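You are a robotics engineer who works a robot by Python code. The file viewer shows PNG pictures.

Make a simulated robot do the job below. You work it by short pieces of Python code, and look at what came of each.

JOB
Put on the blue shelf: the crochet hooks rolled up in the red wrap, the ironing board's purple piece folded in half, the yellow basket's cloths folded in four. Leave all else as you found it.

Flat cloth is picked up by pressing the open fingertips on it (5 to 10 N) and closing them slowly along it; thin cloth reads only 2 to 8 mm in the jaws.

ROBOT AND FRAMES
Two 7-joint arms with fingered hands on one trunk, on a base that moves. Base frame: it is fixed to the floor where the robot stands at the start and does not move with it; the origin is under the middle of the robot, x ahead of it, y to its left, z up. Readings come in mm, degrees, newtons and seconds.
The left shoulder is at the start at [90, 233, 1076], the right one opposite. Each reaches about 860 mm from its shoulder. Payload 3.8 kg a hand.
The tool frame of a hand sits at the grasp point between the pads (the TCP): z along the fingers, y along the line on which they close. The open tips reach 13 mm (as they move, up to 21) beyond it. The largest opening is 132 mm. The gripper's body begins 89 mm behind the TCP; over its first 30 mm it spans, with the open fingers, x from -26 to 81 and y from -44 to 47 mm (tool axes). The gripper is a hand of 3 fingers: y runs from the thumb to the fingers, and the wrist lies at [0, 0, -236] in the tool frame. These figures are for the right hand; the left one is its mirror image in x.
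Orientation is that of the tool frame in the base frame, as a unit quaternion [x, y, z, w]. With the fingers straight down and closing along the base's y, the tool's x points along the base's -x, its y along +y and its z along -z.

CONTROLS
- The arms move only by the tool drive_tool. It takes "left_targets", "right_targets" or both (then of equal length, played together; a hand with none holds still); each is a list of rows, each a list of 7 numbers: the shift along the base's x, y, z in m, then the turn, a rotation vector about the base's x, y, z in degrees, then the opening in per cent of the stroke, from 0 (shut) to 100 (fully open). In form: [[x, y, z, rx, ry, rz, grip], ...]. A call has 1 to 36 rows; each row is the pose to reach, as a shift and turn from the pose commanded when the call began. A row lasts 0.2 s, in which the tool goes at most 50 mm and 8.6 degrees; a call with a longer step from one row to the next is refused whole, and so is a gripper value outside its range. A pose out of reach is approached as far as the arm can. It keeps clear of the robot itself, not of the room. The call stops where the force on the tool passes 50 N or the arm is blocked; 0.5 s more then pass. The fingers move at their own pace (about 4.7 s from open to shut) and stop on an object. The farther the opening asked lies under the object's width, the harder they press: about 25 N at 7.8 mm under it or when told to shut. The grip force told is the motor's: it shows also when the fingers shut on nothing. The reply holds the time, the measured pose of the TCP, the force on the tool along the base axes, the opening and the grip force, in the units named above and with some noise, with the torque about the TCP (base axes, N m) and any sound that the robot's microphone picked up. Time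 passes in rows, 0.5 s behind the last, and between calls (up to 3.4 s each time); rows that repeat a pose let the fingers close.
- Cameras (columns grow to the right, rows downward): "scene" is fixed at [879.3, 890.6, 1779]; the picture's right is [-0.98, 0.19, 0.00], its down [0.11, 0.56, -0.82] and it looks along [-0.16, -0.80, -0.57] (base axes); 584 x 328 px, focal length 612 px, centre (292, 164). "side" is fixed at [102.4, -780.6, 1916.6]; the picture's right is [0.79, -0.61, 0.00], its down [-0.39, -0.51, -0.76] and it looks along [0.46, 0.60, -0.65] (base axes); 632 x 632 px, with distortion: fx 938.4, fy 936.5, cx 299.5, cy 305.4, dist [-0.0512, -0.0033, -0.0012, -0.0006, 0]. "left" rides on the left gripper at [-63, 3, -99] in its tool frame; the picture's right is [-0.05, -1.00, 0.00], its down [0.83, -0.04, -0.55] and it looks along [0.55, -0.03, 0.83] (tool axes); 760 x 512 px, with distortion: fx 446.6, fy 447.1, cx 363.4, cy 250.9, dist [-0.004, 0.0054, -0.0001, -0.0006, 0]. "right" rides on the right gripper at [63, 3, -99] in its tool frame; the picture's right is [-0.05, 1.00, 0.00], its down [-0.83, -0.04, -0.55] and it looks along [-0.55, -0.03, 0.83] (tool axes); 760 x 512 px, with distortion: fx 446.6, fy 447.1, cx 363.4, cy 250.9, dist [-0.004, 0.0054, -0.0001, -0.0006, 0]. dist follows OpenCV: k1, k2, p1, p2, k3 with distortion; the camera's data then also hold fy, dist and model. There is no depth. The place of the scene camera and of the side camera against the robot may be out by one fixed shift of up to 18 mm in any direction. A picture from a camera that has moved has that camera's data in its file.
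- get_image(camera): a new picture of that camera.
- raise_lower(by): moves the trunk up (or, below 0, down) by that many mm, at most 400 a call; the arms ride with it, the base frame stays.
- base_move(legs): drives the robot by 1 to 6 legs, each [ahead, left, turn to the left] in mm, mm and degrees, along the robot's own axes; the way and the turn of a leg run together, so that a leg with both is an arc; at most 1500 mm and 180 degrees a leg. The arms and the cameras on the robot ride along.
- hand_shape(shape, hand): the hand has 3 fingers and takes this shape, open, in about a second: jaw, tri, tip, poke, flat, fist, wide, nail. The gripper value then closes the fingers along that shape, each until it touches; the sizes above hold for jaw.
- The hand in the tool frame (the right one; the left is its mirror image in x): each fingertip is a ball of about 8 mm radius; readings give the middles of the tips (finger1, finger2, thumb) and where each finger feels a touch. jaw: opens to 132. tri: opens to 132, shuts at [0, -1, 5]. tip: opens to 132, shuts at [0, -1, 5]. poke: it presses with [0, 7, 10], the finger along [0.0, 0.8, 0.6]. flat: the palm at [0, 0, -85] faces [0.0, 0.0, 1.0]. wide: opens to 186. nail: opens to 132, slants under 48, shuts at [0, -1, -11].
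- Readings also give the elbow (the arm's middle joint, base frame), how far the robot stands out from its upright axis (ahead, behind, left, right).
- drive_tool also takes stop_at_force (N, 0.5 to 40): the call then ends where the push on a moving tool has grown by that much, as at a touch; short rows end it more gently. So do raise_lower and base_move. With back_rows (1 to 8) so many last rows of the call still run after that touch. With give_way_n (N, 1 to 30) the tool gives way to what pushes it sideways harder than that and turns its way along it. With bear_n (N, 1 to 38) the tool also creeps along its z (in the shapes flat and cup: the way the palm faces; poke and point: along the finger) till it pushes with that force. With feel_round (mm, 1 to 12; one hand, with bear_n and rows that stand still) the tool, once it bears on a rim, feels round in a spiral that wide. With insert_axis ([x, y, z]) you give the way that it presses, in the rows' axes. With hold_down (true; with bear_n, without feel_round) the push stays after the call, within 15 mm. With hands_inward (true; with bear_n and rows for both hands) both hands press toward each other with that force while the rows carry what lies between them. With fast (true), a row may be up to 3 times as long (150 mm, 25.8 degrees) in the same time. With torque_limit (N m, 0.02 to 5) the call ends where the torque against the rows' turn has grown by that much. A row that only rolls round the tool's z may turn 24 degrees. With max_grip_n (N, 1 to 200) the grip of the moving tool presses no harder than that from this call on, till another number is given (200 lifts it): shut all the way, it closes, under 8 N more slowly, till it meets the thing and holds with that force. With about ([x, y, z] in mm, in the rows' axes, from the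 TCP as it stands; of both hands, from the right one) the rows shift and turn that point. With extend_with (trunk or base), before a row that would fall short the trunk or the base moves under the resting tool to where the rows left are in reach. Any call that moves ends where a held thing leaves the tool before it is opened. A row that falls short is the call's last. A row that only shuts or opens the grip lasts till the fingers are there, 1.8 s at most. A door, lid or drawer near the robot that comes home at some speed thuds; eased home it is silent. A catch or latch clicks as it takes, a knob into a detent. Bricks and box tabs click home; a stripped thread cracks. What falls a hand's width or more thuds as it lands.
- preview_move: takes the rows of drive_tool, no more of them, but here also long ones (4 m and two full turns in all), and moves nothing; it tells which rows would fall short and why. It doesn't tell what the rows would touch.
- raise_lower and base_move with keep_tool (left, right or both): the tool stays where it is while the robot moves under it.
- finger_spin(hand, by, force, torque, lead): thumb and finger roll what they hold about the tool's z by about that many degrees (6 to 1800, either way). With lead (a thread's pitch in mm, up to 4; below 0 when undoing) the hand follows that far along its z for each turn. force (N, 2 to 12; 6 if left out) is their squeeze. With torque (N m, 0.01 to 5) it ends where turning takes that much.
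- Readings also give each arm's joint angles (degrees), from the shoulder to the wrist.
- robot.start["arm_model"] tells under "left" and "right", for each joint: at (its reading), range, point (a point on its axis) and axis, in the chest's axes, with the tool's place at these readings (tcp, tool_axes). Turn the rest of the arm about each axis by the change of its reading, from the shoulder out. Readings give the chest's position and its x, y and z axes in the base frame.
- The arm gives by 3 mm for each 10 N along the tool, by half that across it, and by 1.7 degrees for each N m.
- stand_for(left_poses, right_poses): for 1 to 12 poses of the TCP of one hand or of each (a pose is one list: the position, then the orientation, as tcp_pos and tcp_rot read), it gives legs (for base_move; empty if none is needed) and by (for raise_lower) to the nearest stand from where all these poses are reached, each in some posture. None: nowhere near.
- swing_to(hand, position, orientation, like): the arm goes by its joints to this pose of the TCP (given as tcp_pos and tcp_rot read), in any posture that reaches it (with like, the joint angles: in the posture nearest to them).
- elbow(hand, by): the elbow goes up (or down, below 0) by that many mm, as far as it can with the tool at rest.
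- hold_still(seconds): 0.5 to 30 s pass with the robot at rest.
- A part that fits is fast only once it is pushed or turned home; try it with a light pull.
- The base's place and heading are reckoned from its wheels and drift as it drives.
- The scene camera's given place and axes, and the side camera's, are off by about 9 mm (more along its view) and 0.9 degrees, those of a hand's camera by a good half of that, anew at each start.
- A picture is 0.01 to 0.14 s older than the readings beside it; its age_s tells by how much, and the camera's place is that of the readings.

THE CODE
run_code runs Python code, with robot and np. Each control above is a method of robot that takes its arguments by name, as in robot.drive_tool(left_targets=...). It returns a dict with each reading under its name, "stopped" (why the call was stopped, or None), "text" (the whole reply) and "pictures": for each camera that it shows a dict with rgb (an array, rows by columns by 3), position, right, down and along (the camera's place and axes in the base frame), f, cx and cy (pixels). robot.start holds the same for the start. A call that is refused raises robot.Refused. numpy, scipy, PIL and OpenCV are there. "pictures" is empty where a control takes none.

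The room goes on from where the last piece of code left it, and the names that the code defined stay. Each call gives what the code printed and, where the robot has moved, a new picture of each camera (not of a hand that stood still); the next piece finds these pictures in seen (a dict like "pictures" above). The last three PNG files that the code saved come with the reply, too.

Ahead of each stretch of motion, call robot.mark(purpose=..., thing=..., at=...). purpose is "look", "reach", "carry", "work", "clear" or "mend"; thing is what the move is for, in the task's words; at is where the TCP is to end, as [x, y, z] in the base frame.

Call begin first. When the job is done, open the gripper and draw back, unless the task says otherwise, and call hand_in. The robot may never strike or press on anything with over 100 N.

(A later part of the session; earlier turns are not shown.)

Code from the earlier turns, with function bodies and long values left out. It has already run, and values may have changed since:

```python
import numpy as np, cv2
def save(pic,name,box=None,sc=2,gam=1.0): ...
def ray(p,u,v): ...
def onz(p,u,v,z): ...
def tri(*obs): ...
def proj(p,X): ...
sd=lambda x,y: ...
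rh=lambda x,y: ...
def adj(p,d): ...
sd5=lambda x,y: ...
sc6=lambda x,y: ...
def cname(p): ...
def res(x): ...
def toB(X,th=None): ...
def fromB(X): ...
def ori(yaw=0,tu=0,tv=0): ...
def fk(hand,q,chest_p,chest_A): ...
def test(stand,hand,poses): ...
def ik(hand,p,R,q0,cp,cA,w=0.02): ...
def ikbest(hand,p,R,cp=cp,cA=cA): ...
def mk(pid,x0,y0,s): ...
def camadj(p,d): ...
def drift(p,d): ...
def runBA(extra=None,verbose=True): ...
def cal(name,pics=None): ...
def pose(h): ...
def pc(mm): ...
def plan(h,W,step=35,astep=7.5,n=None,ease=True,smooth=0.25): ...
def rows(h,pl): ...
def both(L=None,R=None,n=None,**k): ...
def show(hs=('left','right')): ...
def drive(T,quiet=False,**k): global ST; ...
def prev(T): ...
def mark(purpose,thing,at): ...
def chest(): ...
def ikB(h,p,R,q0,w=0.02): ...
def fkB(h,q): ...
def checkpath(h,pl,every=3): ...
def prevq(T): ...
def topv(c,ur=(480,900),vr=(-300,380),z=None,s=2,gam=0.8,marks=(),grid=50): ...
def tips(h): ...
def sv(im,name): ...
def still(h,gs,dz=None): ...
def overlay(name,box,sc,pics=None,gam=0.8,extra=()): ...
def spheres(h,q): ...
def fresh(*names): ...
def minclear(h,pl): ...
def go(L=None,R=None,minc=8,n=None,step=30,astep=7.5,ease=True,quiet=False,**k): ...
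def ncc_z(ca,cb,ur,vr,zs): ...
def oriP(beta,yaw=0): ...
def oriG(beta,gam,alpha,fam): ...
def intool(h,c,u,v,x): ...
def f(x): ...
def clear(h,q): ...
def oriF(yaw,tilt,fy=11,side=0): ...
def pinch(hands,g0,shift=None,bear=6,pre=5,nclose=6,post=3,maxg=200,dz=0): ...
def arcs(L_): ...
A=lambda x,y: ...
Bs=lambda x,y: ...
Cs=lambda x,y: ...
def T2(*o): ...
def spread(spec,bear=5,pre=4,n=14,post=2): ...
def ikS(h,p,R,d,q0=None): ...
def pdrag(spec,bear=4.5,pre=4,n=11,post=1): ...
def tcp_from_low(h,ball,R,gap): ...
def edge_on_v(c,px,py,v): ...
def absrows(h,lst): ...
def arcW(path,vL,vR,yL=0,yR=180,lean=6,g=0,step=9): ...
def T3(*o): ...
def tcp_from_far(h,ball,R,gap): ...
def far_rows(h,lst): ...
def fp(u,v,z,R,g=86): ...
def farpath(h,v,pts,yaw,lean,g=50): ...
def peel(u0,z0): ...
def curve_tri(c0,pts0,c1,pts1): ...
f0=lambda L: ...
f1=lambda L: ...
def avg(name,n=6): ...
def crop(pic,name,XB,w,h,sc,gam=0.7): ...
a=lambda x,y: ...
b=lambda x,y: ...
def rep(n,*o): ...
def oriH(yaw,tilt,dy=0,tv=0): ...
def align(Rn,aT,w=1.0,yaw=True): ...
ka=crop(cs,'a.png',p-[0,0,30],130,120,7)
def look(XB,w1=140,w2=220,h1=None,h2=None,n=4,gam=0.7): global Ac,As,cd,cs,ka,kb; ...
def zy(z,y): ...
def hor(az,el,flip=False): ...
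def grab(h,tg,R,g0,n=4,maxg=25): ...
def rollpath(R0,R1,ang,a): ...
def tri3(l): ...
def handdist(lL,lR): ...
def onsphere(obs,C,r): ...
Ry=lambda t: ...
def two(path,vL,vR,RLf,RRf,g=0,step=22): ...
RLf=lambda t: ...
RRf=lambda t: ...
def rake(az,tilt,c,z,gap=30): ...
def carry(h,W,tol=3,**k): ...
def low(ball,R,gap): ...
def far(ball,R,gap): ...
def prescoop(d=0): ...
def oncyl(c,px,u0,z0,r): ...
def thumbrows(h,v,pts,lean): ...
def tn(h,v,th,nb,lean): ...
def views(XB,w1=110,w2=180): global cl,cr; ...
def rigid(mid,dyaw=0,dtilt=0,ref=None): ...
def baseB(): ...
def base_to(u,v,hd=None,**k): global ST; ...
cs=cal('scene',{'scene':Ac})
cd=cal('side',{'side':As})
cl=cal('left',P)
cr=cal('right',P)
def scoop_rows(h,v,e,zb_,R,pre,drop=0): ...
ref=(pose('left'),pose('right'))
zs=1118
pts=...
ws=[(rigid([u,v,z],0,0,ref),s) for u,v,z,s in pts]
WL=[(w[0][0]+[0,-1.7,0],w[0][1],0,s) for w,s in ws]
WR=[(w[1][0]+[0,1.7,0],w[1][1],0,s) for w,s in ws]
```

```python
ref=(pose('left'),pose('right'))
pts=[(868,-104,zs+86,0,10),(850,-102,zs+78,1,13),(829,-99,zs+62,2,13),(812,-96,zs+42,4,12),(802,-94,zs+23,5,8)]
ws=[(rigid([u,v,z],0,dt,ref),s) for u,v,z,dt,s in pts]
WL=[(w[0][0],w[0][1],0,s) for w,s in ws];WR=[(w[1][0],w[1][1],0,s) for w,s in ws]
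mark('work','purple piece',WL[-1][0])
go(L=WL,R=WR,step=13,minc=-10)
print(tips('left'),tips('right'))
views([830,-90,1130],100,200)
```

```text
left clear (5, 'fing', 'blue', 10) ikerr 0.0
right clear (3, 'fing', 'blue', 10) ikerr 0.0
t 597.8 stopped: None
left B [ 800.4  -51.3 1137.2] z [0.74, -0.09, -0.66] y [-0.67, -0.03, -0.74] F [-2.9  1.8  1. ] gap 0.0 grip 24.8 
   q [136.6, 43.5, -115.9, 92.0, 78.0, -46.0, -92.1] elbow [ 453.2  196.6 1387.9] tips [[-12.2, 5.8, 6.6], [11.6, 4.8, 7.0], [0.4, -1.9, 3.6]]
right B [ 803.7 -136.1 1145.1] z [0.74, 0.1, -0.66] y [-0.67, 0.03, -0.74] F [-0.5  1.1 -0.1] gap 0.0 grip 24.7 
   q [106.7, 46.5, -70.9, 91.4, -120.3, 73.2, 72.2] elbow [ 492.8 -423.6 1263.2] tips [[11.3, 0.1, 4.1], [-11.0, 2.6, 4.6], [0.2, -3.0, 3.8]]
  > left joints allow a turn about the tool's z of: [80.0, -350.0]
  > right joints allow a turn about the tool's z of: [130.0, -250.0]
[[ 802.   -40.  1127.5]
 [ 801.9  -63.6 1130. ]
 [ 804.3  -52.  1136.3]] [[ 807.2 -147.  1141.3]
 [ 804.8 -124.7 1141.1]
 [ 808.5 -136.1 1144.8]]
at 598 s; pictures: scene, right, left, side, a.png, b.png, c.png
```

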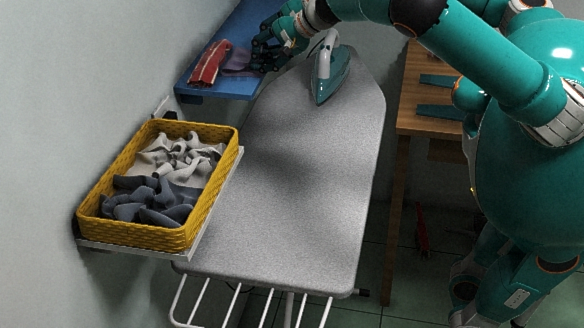

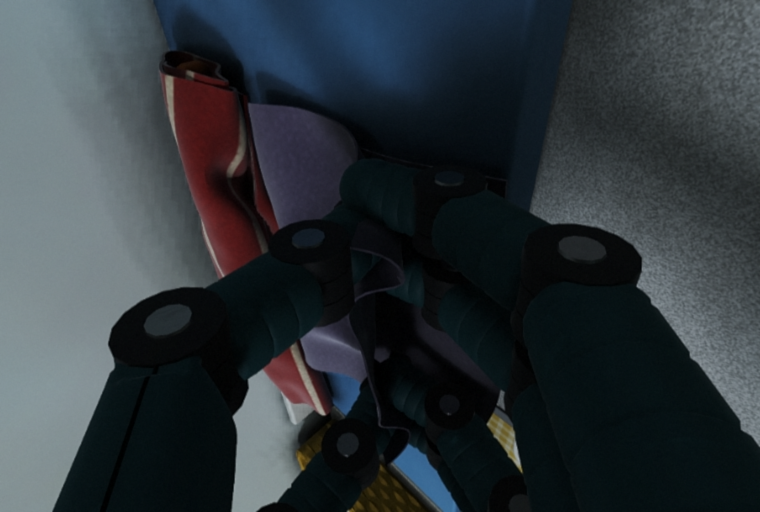

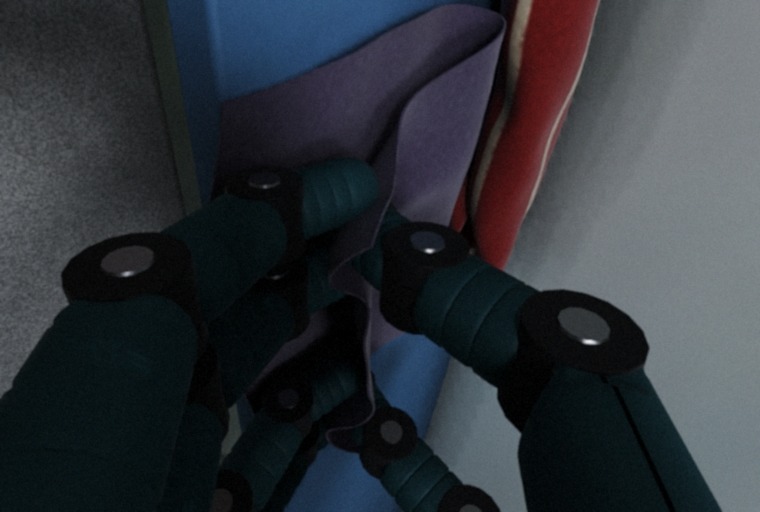

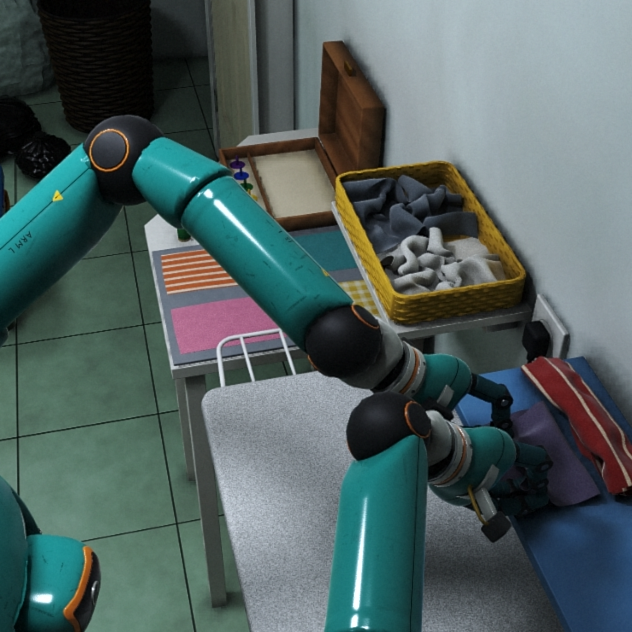

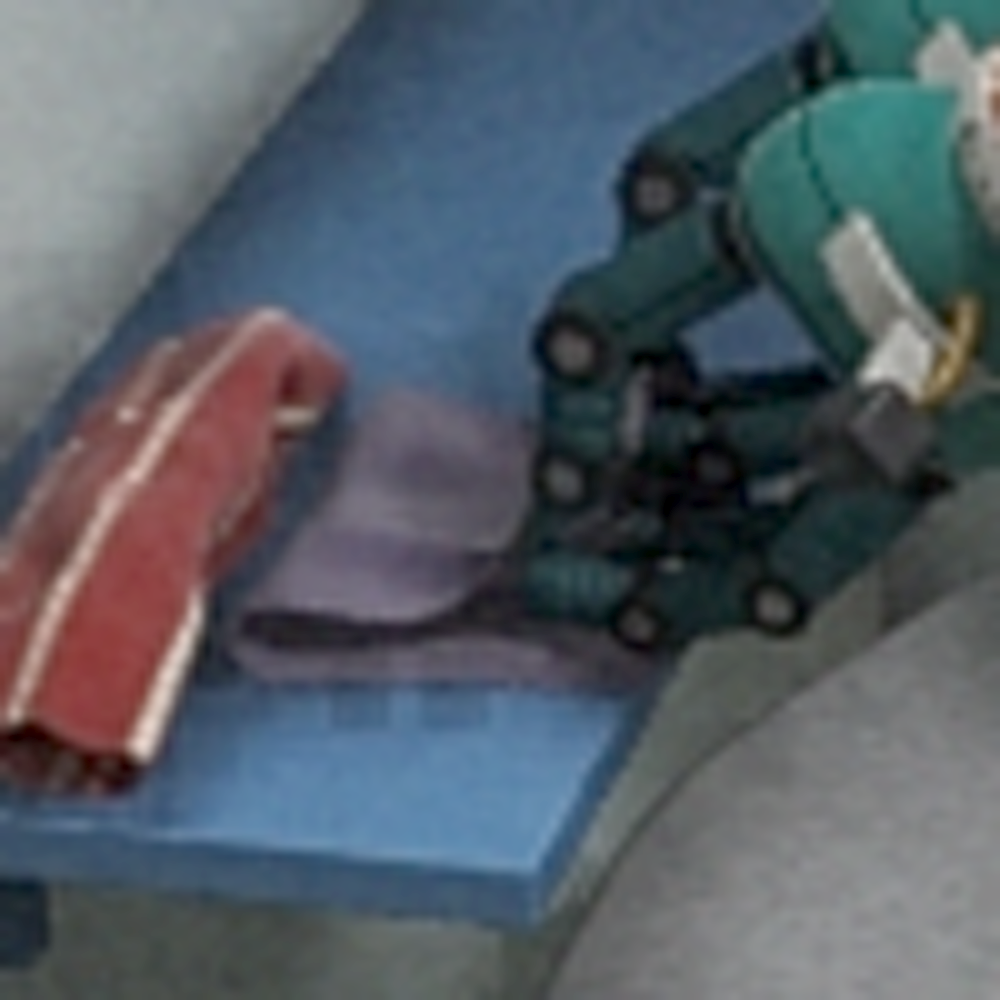

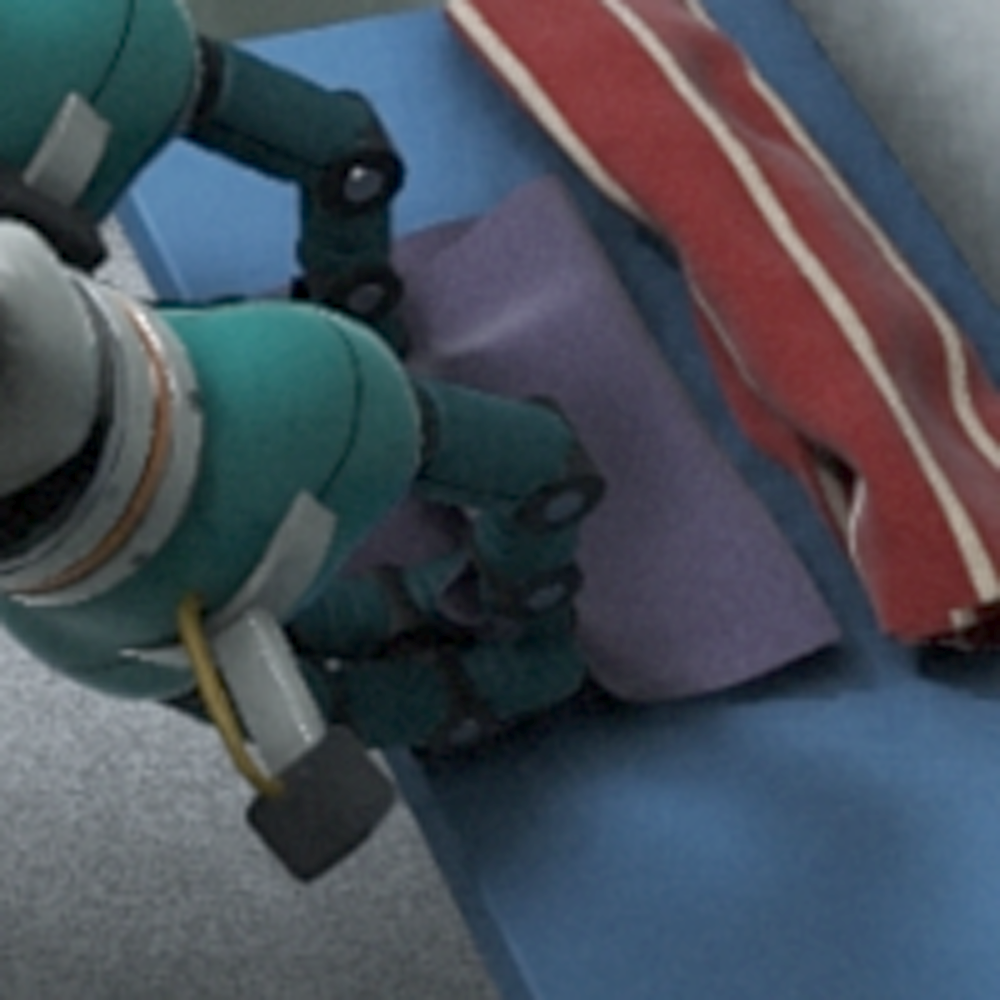

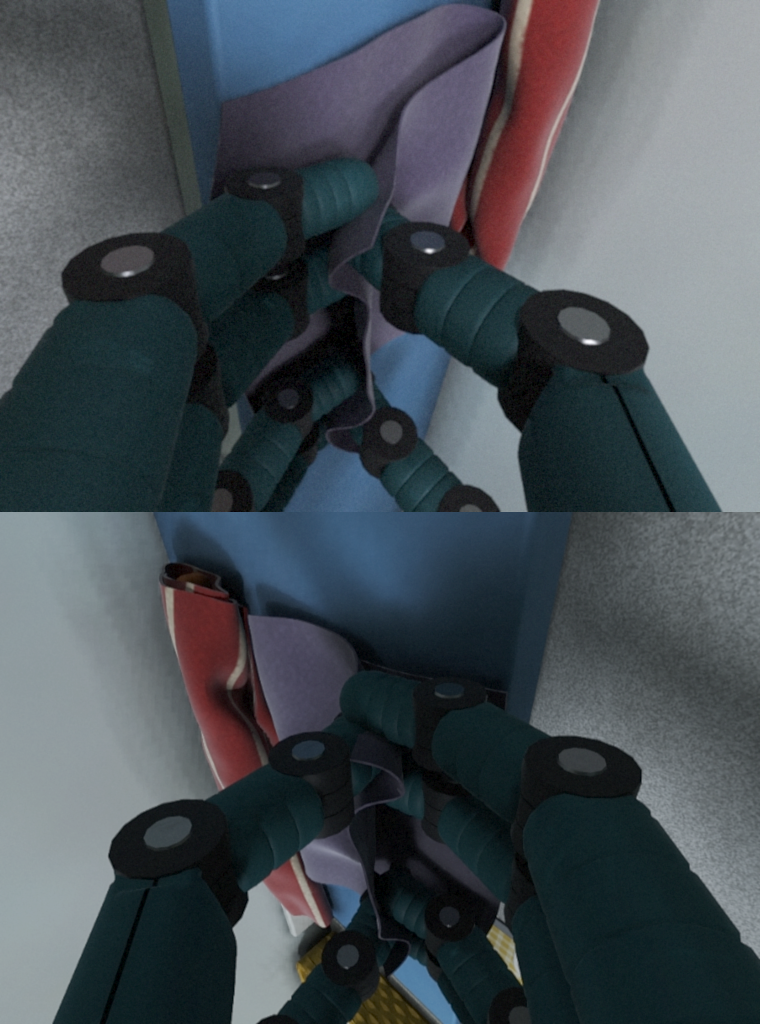

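```python
def release_rows(h,sc,shift=(0,0,0)):
    p0,R=pose(h);ball=p0+R.apply([0,8.5,4.5])
    out=[]
    for i,(du,dz,g,c) in enumerate(sc):
        out.append((low(ball+[du,0,dz]+np.array(shift)*min(1,(i+1)/2),R,g),R,pc(c)))
    return out
REL=[(0,0,0,0),(0,0,2,26),(0,0,7,26),(0,0,12.5,26),(-1,0.5,18,30),(-5,0.5,23.5,35),(-12,0.5,29,40),(-21,1,34,45),(-33,3,40,50),(-47,8,45,50),(-58,14,50,50)]
lL=release_rows('left',REL,(0,4,0));lR=release_rows('right',REL,(0,4,0))
T={'left_targets':absrows('left',lL),'right_targets':absrows('right',lR)}
print(np.round(np.array(T['left_targets'])[:,:3]*1000,1)[:4])
assert 'short' not in robot.preview_move(**T)['text']
mark('clear','purple piece',lL[-1][0])
drive(T)
views([830,-90,1130],100,200)
sv(np.hstack([topv(cl,ur=(750,950),vr=(-190,40),s=3,z=1118,grid=20,gam=0.55),topv(cr,ur=(750,950),vr=(-190,40),s=3,z=1126,grid=20,gam=0.55)]),'c.png')
```

```text
[[0.8 1.8 0. ]
 [2.2 3.4 0.7]
 [3.8 2.8 2.6]
 [5.5 2.2 4.6]]
t 600.5 stopped: None
left B [ 758.4  -46.1 1169.5] z [0.74, -0.09, -0.66] y [-0.67, -0.03, -0.74] F [-3.2  2.2  1.3] gap 50.1 grip 0.1 
   q [142.8, 48.1, -115.5, 100.5, 80.1, -49.4, -90.3] elbow [ 426.6  214.7 1416. ] tips [[-12.2, 34.2, 6.7], [12.2, 33.2, 4.8], [0.2, -33.5, 4.7]]
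right B [ 762.6 -133.4 1176.9] z [0.74, 0.1, -0.66] y [-0.67, 0.03, -0.74] F [-0.3  0.6  0.1] gap 50.9 grip 0.1 
   q [110.3, 49.5, -69.3, 98.8, -116.9, 78.6, 75.8] elbow [ 482.5 -432.3 1284.9] tips [[11.7, 33.2, 5.0], [-12.1, 33.6, 4.3], [-0.8, -33.9, 3.9]]
  > left joints allow a turn about the tool's z of: [80.0, -270.0]
  > right joints allow a turn about the tool's z of: [130.0, -250.0]
at 601 s; pictures: scene, right, left, side, a.png, b.png, c.png
```

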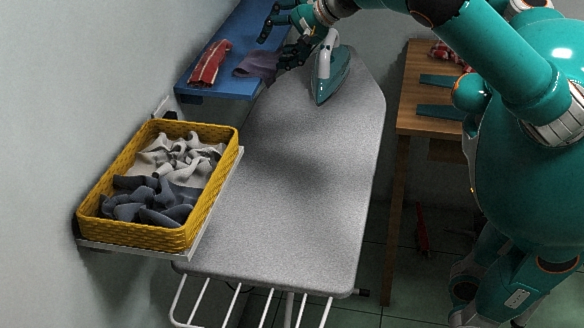

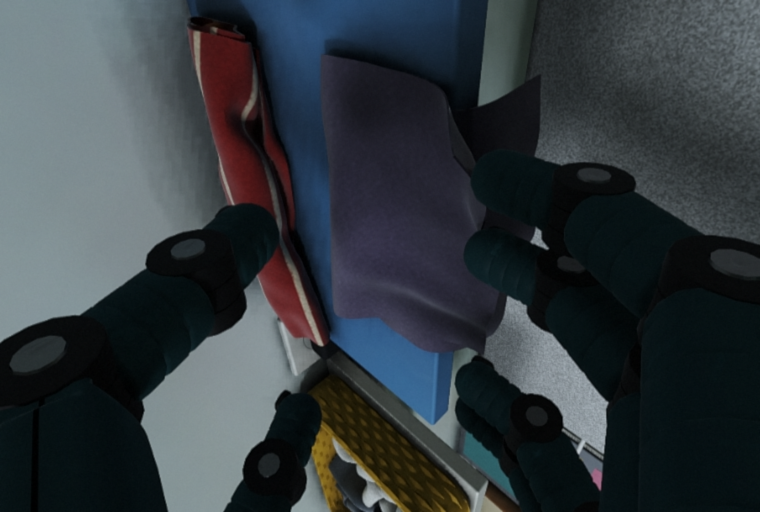

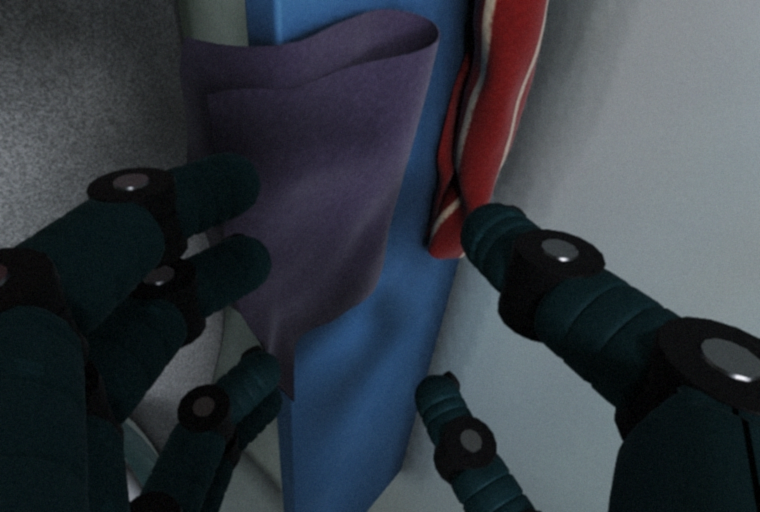

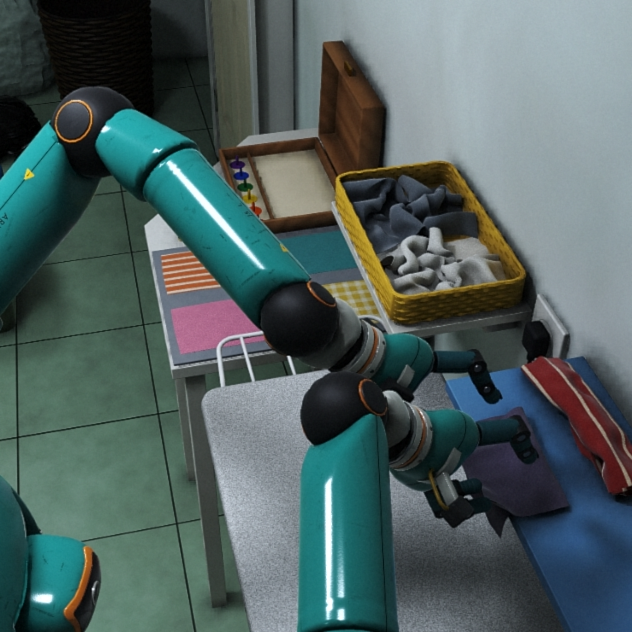

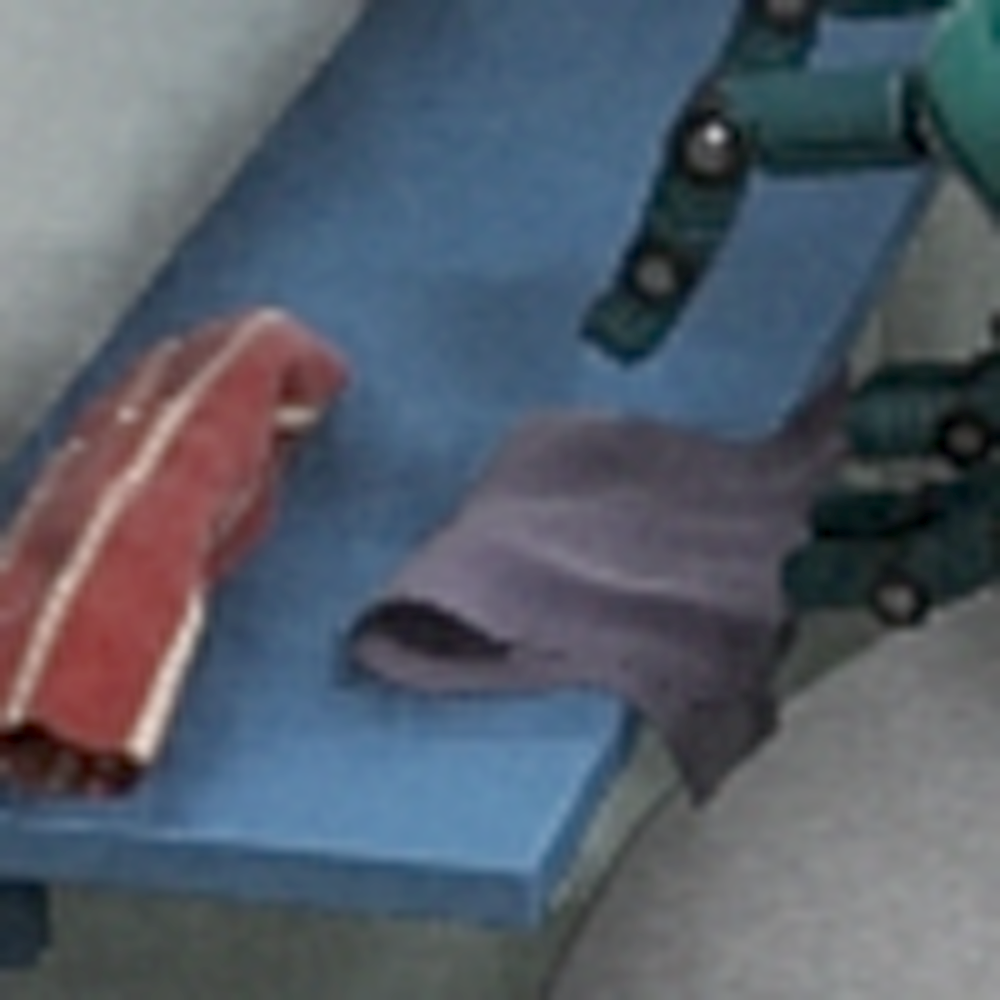

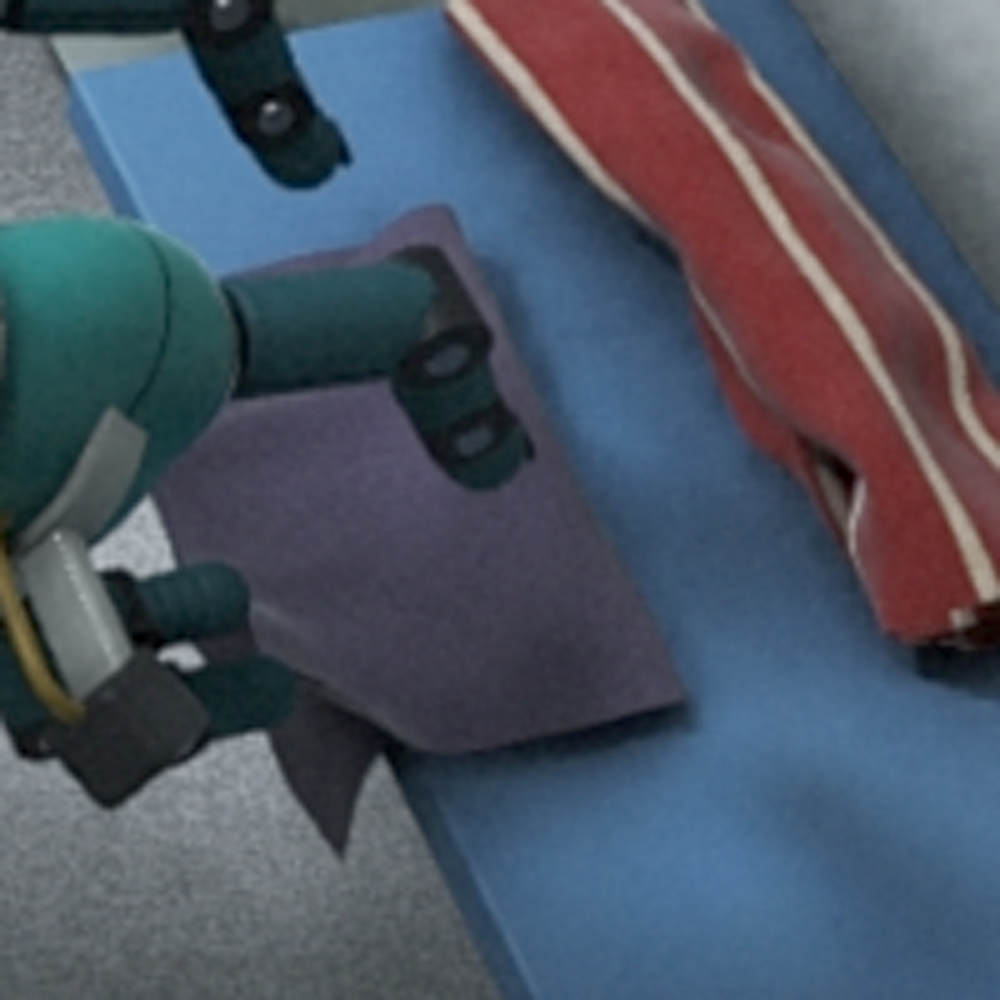

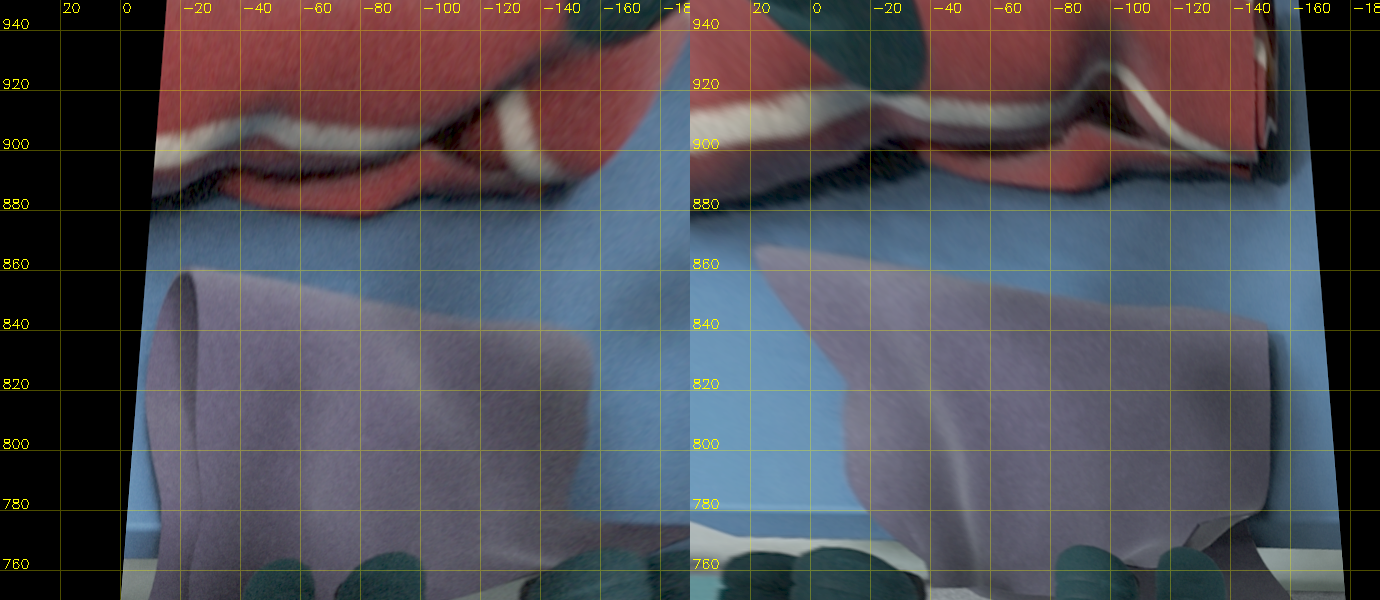

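```python
Ar=avg('right',8);cr=cal('right',{'right':Ar});Al=avg('left',8);cl=cal('left',{'left':Al})
save(cr,'a.png',box=(300,30,620,390),sc=3,gam=0.45)
save(cl,'c.png',box=(130,0,460,450),sc=2.5,gam=0.45)
look(np.array([775,-110,1130]),w1=60,w2=110,n=6,gam=0.55)
save(cr,'a.png',box=(300,30,620,390),sc=3,gam=0.45)
print(tips('left'),tips('right'))
```

```text
[[ 741.1  -35.7 1138.6]
 [ 739.2  -59.8 1142.7]
 [ 784.3  -45.7 1191.3]] [[ 744.7 -143.4 1147.9]
 [ 742.7 -119.8 1150.2]
 [ 788.2 -133.4 1199.5]]
at 601 s; pictures: c.png, b.png, a.png
```

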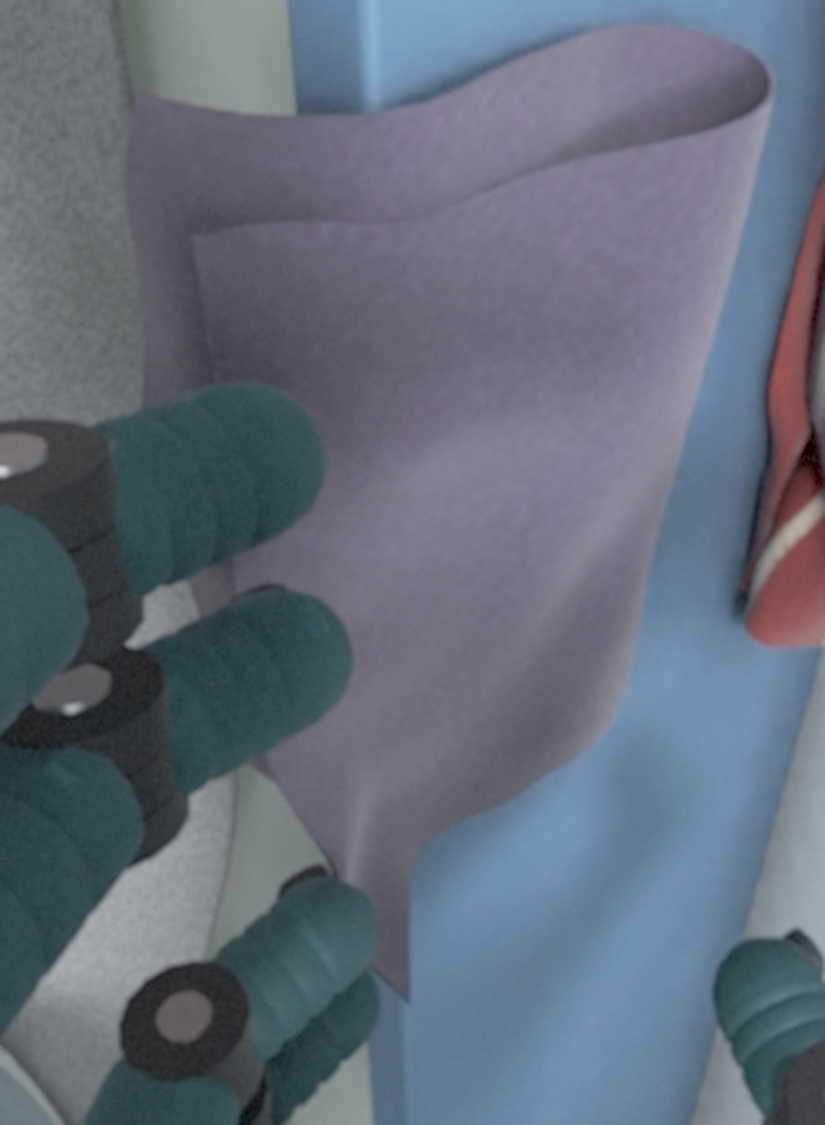

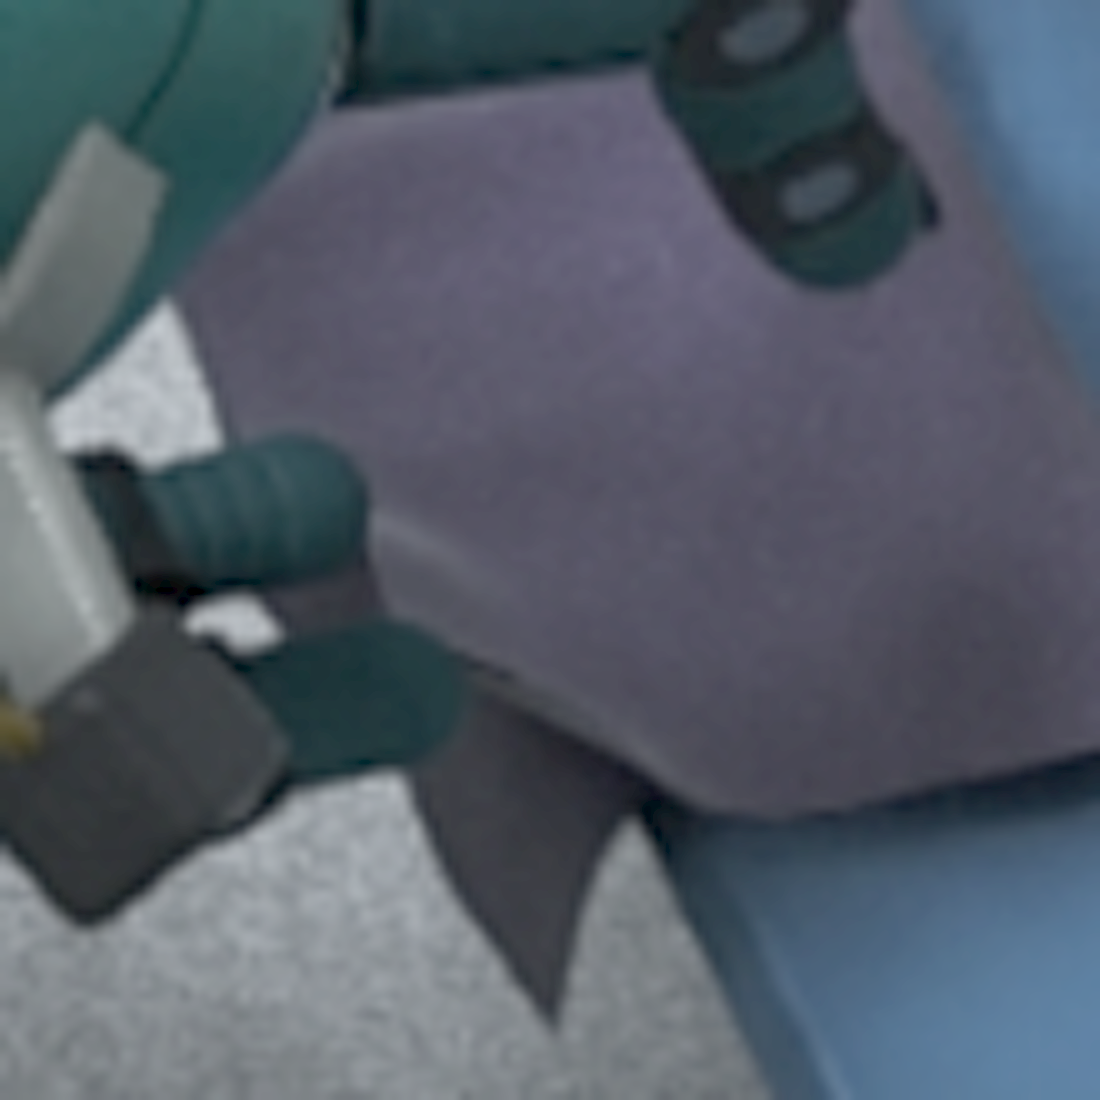

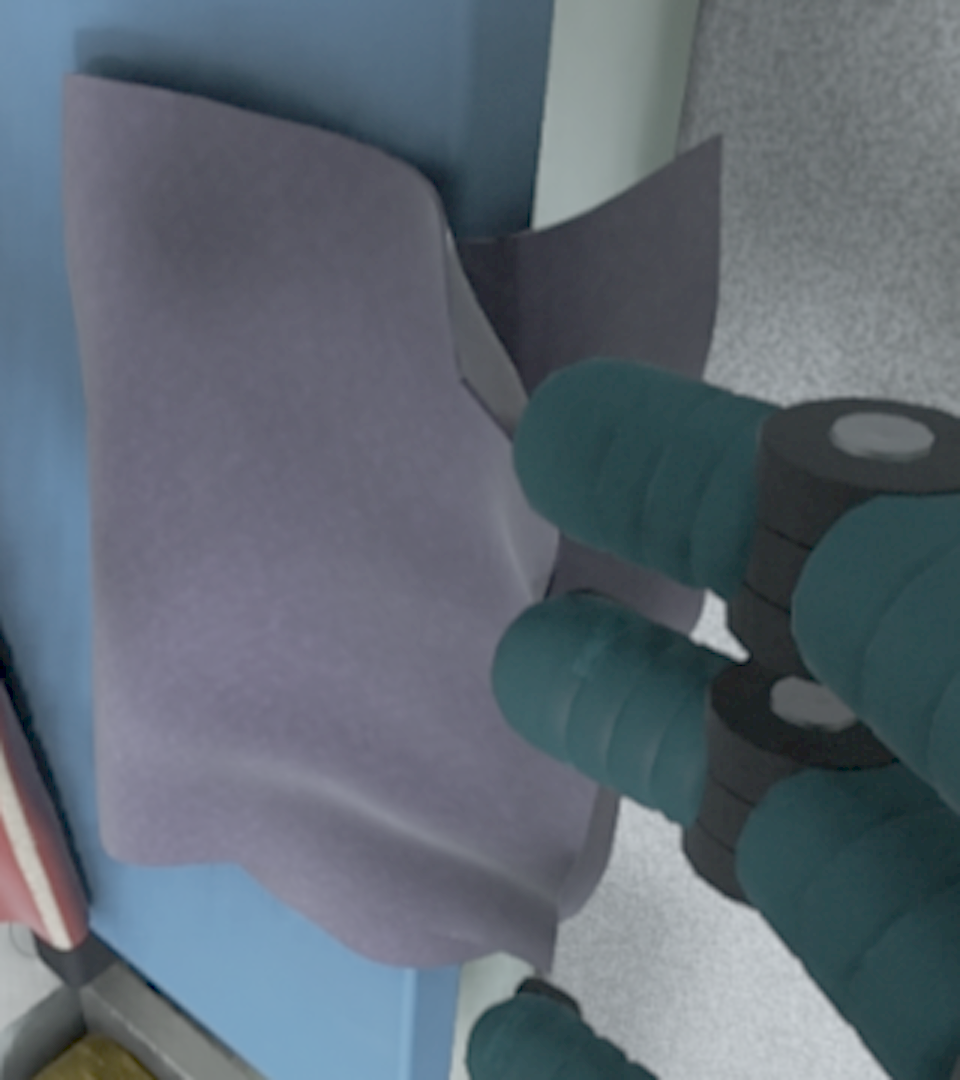

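```python
lc=lambda x,y:(cl,130+x/2.5,y/2.5)
rc=lambda x,y:(cr,300+x/3,30+y/3)
print('top right corner',T3(lc(408,1002),rc(463,380)))
print('bottom right',T3(rc(720,135),b(555,1030)))
print('top left',T3(lc(193,237),rc(555,905)))
print('bottom left',T3(lc(138,93),rc(550,975)))
look(np.array([775,-110,1130]),w1=60,w2=110,n=6,gam=0.55)
print(ka)
```

```text
top right corner (array([ 755.5, -144.6, 1146.6]), [3.1, 3.1])
bottom right (array([ 759.2, -154.2, 1109.6]), [1.3, 1.3])
top left (array([ 762. ,  -29.4, 1104.8]), [4.3, 4.3])
bottom left (array([ 759.5,  -12.6, 1104.8]), [5.8, 5.8])
(242, 27, 16)
at 601 s; pictures: a.png, b.png
```

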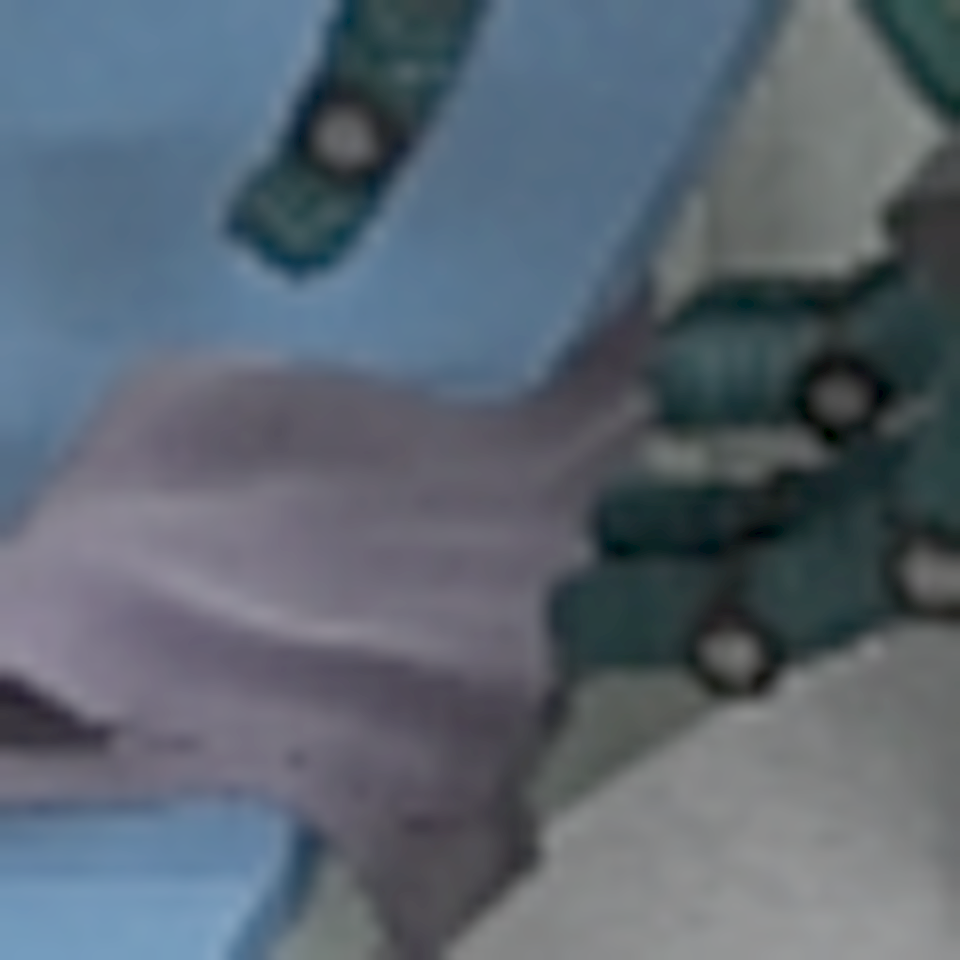

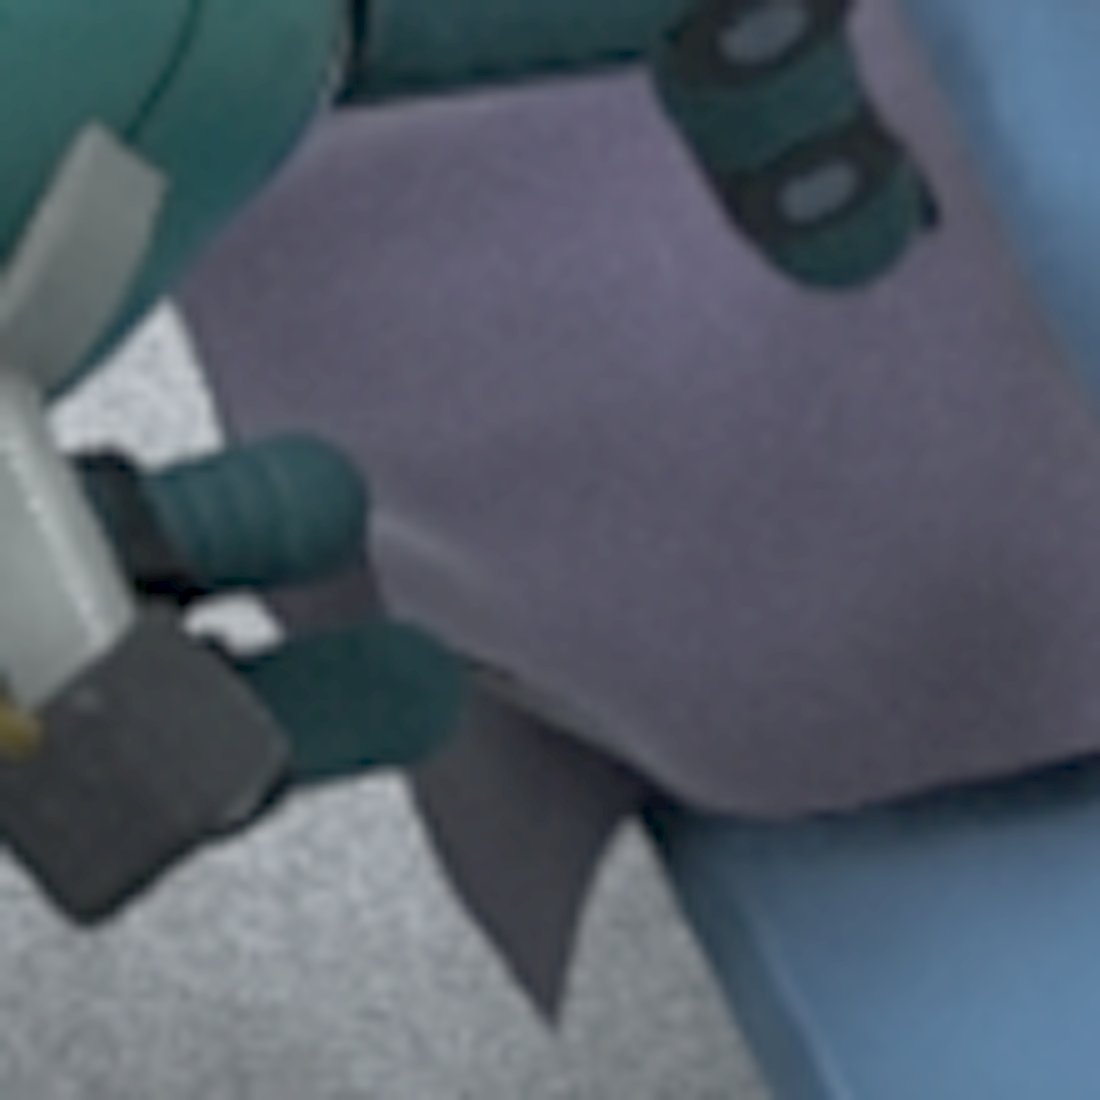

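```python
tl=tips('left')[:2].mean(0);tr=tips('right')[:2].mean(0)
eL,zL,eR,zR=776,1114,781,1123
sc=[(-39,24,55,48),(-44,12,60,47),(-45,-8,66,46),(-43,-26,71,45),(-34,-34,73,44),(-22,-35,73,44),(-13,-32,70,44),(-11.5,-23,64.5,44),(-11.5,-13,59,44),(-12,-3,53.5,44),(-13,5,48,44),(-13,10,42.5,44),(-12,12,37,44),(-10,13,31.5,44),(-8,13.5,26,44),(-6,14,20.5,44),(-5,14,15,44),(-5,14,9.5,44),(-5,14,4,44),(-5,14,0,44),(-5,14,0,44)]
lL=[];lR=[]
for i,(du,dz,g,t) in enumerate(sc):
    k=min(1,(i+1)/4)
    RL=ori(180,t,-6);RR=ori(180,t,6)
    lL.append((low([eL+du,tl[1]+(-41-tl[1])*k,zL+dz],RL,max(g,2)),RL,pc(g)));lR.append((low([eR+du,tr[1]+(-130-tr[1])*k,zR+dz],RR,max(g,2)),RR,pc(g)))
T={'left_targets':absrows('left',lL),'right_targets':absrows('right',lR)}
t=robot.preview_move(**T)['text'];print(t[:100]);print(handdist(lL,lR))
assert 'short' not in t
mark('mend','purple piece',lL[-1][0])
drive(T,max_grip_n=25)
views([810,-90,1130],90,180)
sv(np.hstack([topv(cs,ur=(750,950),vr=(-190,40),s=3,z=1128,grid=20,gam=0.55),topv(cd,ur=(750,950),vr=(-190,40),s=3,z=1128,grid=20,gam=0.55)]),'b.png')
```

```text
every row is in reach
left fingertips at the last pose, as now bent (base frame): [[679.0, -332.0, 1
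([50, 51, 53, 54, 54, 54, 54, 54, 54, 54, 53, 53, 53, 53, 53, 52, 52, 52, 52, 52, 52], array([ 138.,   47., -115.,   96.,   84.,  -48.,  -95.]), array([ 108.,   47.,  -70.,   93., -115.,   77.,   73.]))
t 606.0 stopped: None
left B [ 775.2  -40.2 1138.9] z [0.69, -0.1, -0.71] y [-0.72, -0.04, -0.69] F [-2.9  1.4  1.1] gap 0.0 grip 2.2 
   q [138.2, 47.1, -114.7, 95.7, 83.7, -48.2, -95.7] elbow [ 444.5  213.7 1395.1] tips [[-11.9, 5.8, 5.0], [12.6, 7.4, 7.6], [-0.1, -9.5, 5.4]]
right B [ 779.6 -131.  1147.7] z [0.69, 0.09, -0.71] y [-0.72, 0.04, -0.69] F [-0.5  1.3  0.2] gap 0.0 grip 5.5 
   q [109.0, 46.8, -70.7, 93.0, -115.0, 76.8, 73.1] elbow [ 491.8 -420.8 1273. ] tips [[11.7, 7.6, 6.8], [-12.1, 7.7, 7.0], [-0.1, -7.6, 6.3]]
  > left joints allow a turn about the tool's z of: [70.0, -270.0]
  > right joints allow a turn about the tool's z of: [130.0, -250.0]
at 607 s; pictures: scene, right, left, side, a.png, c.png, b.png
```

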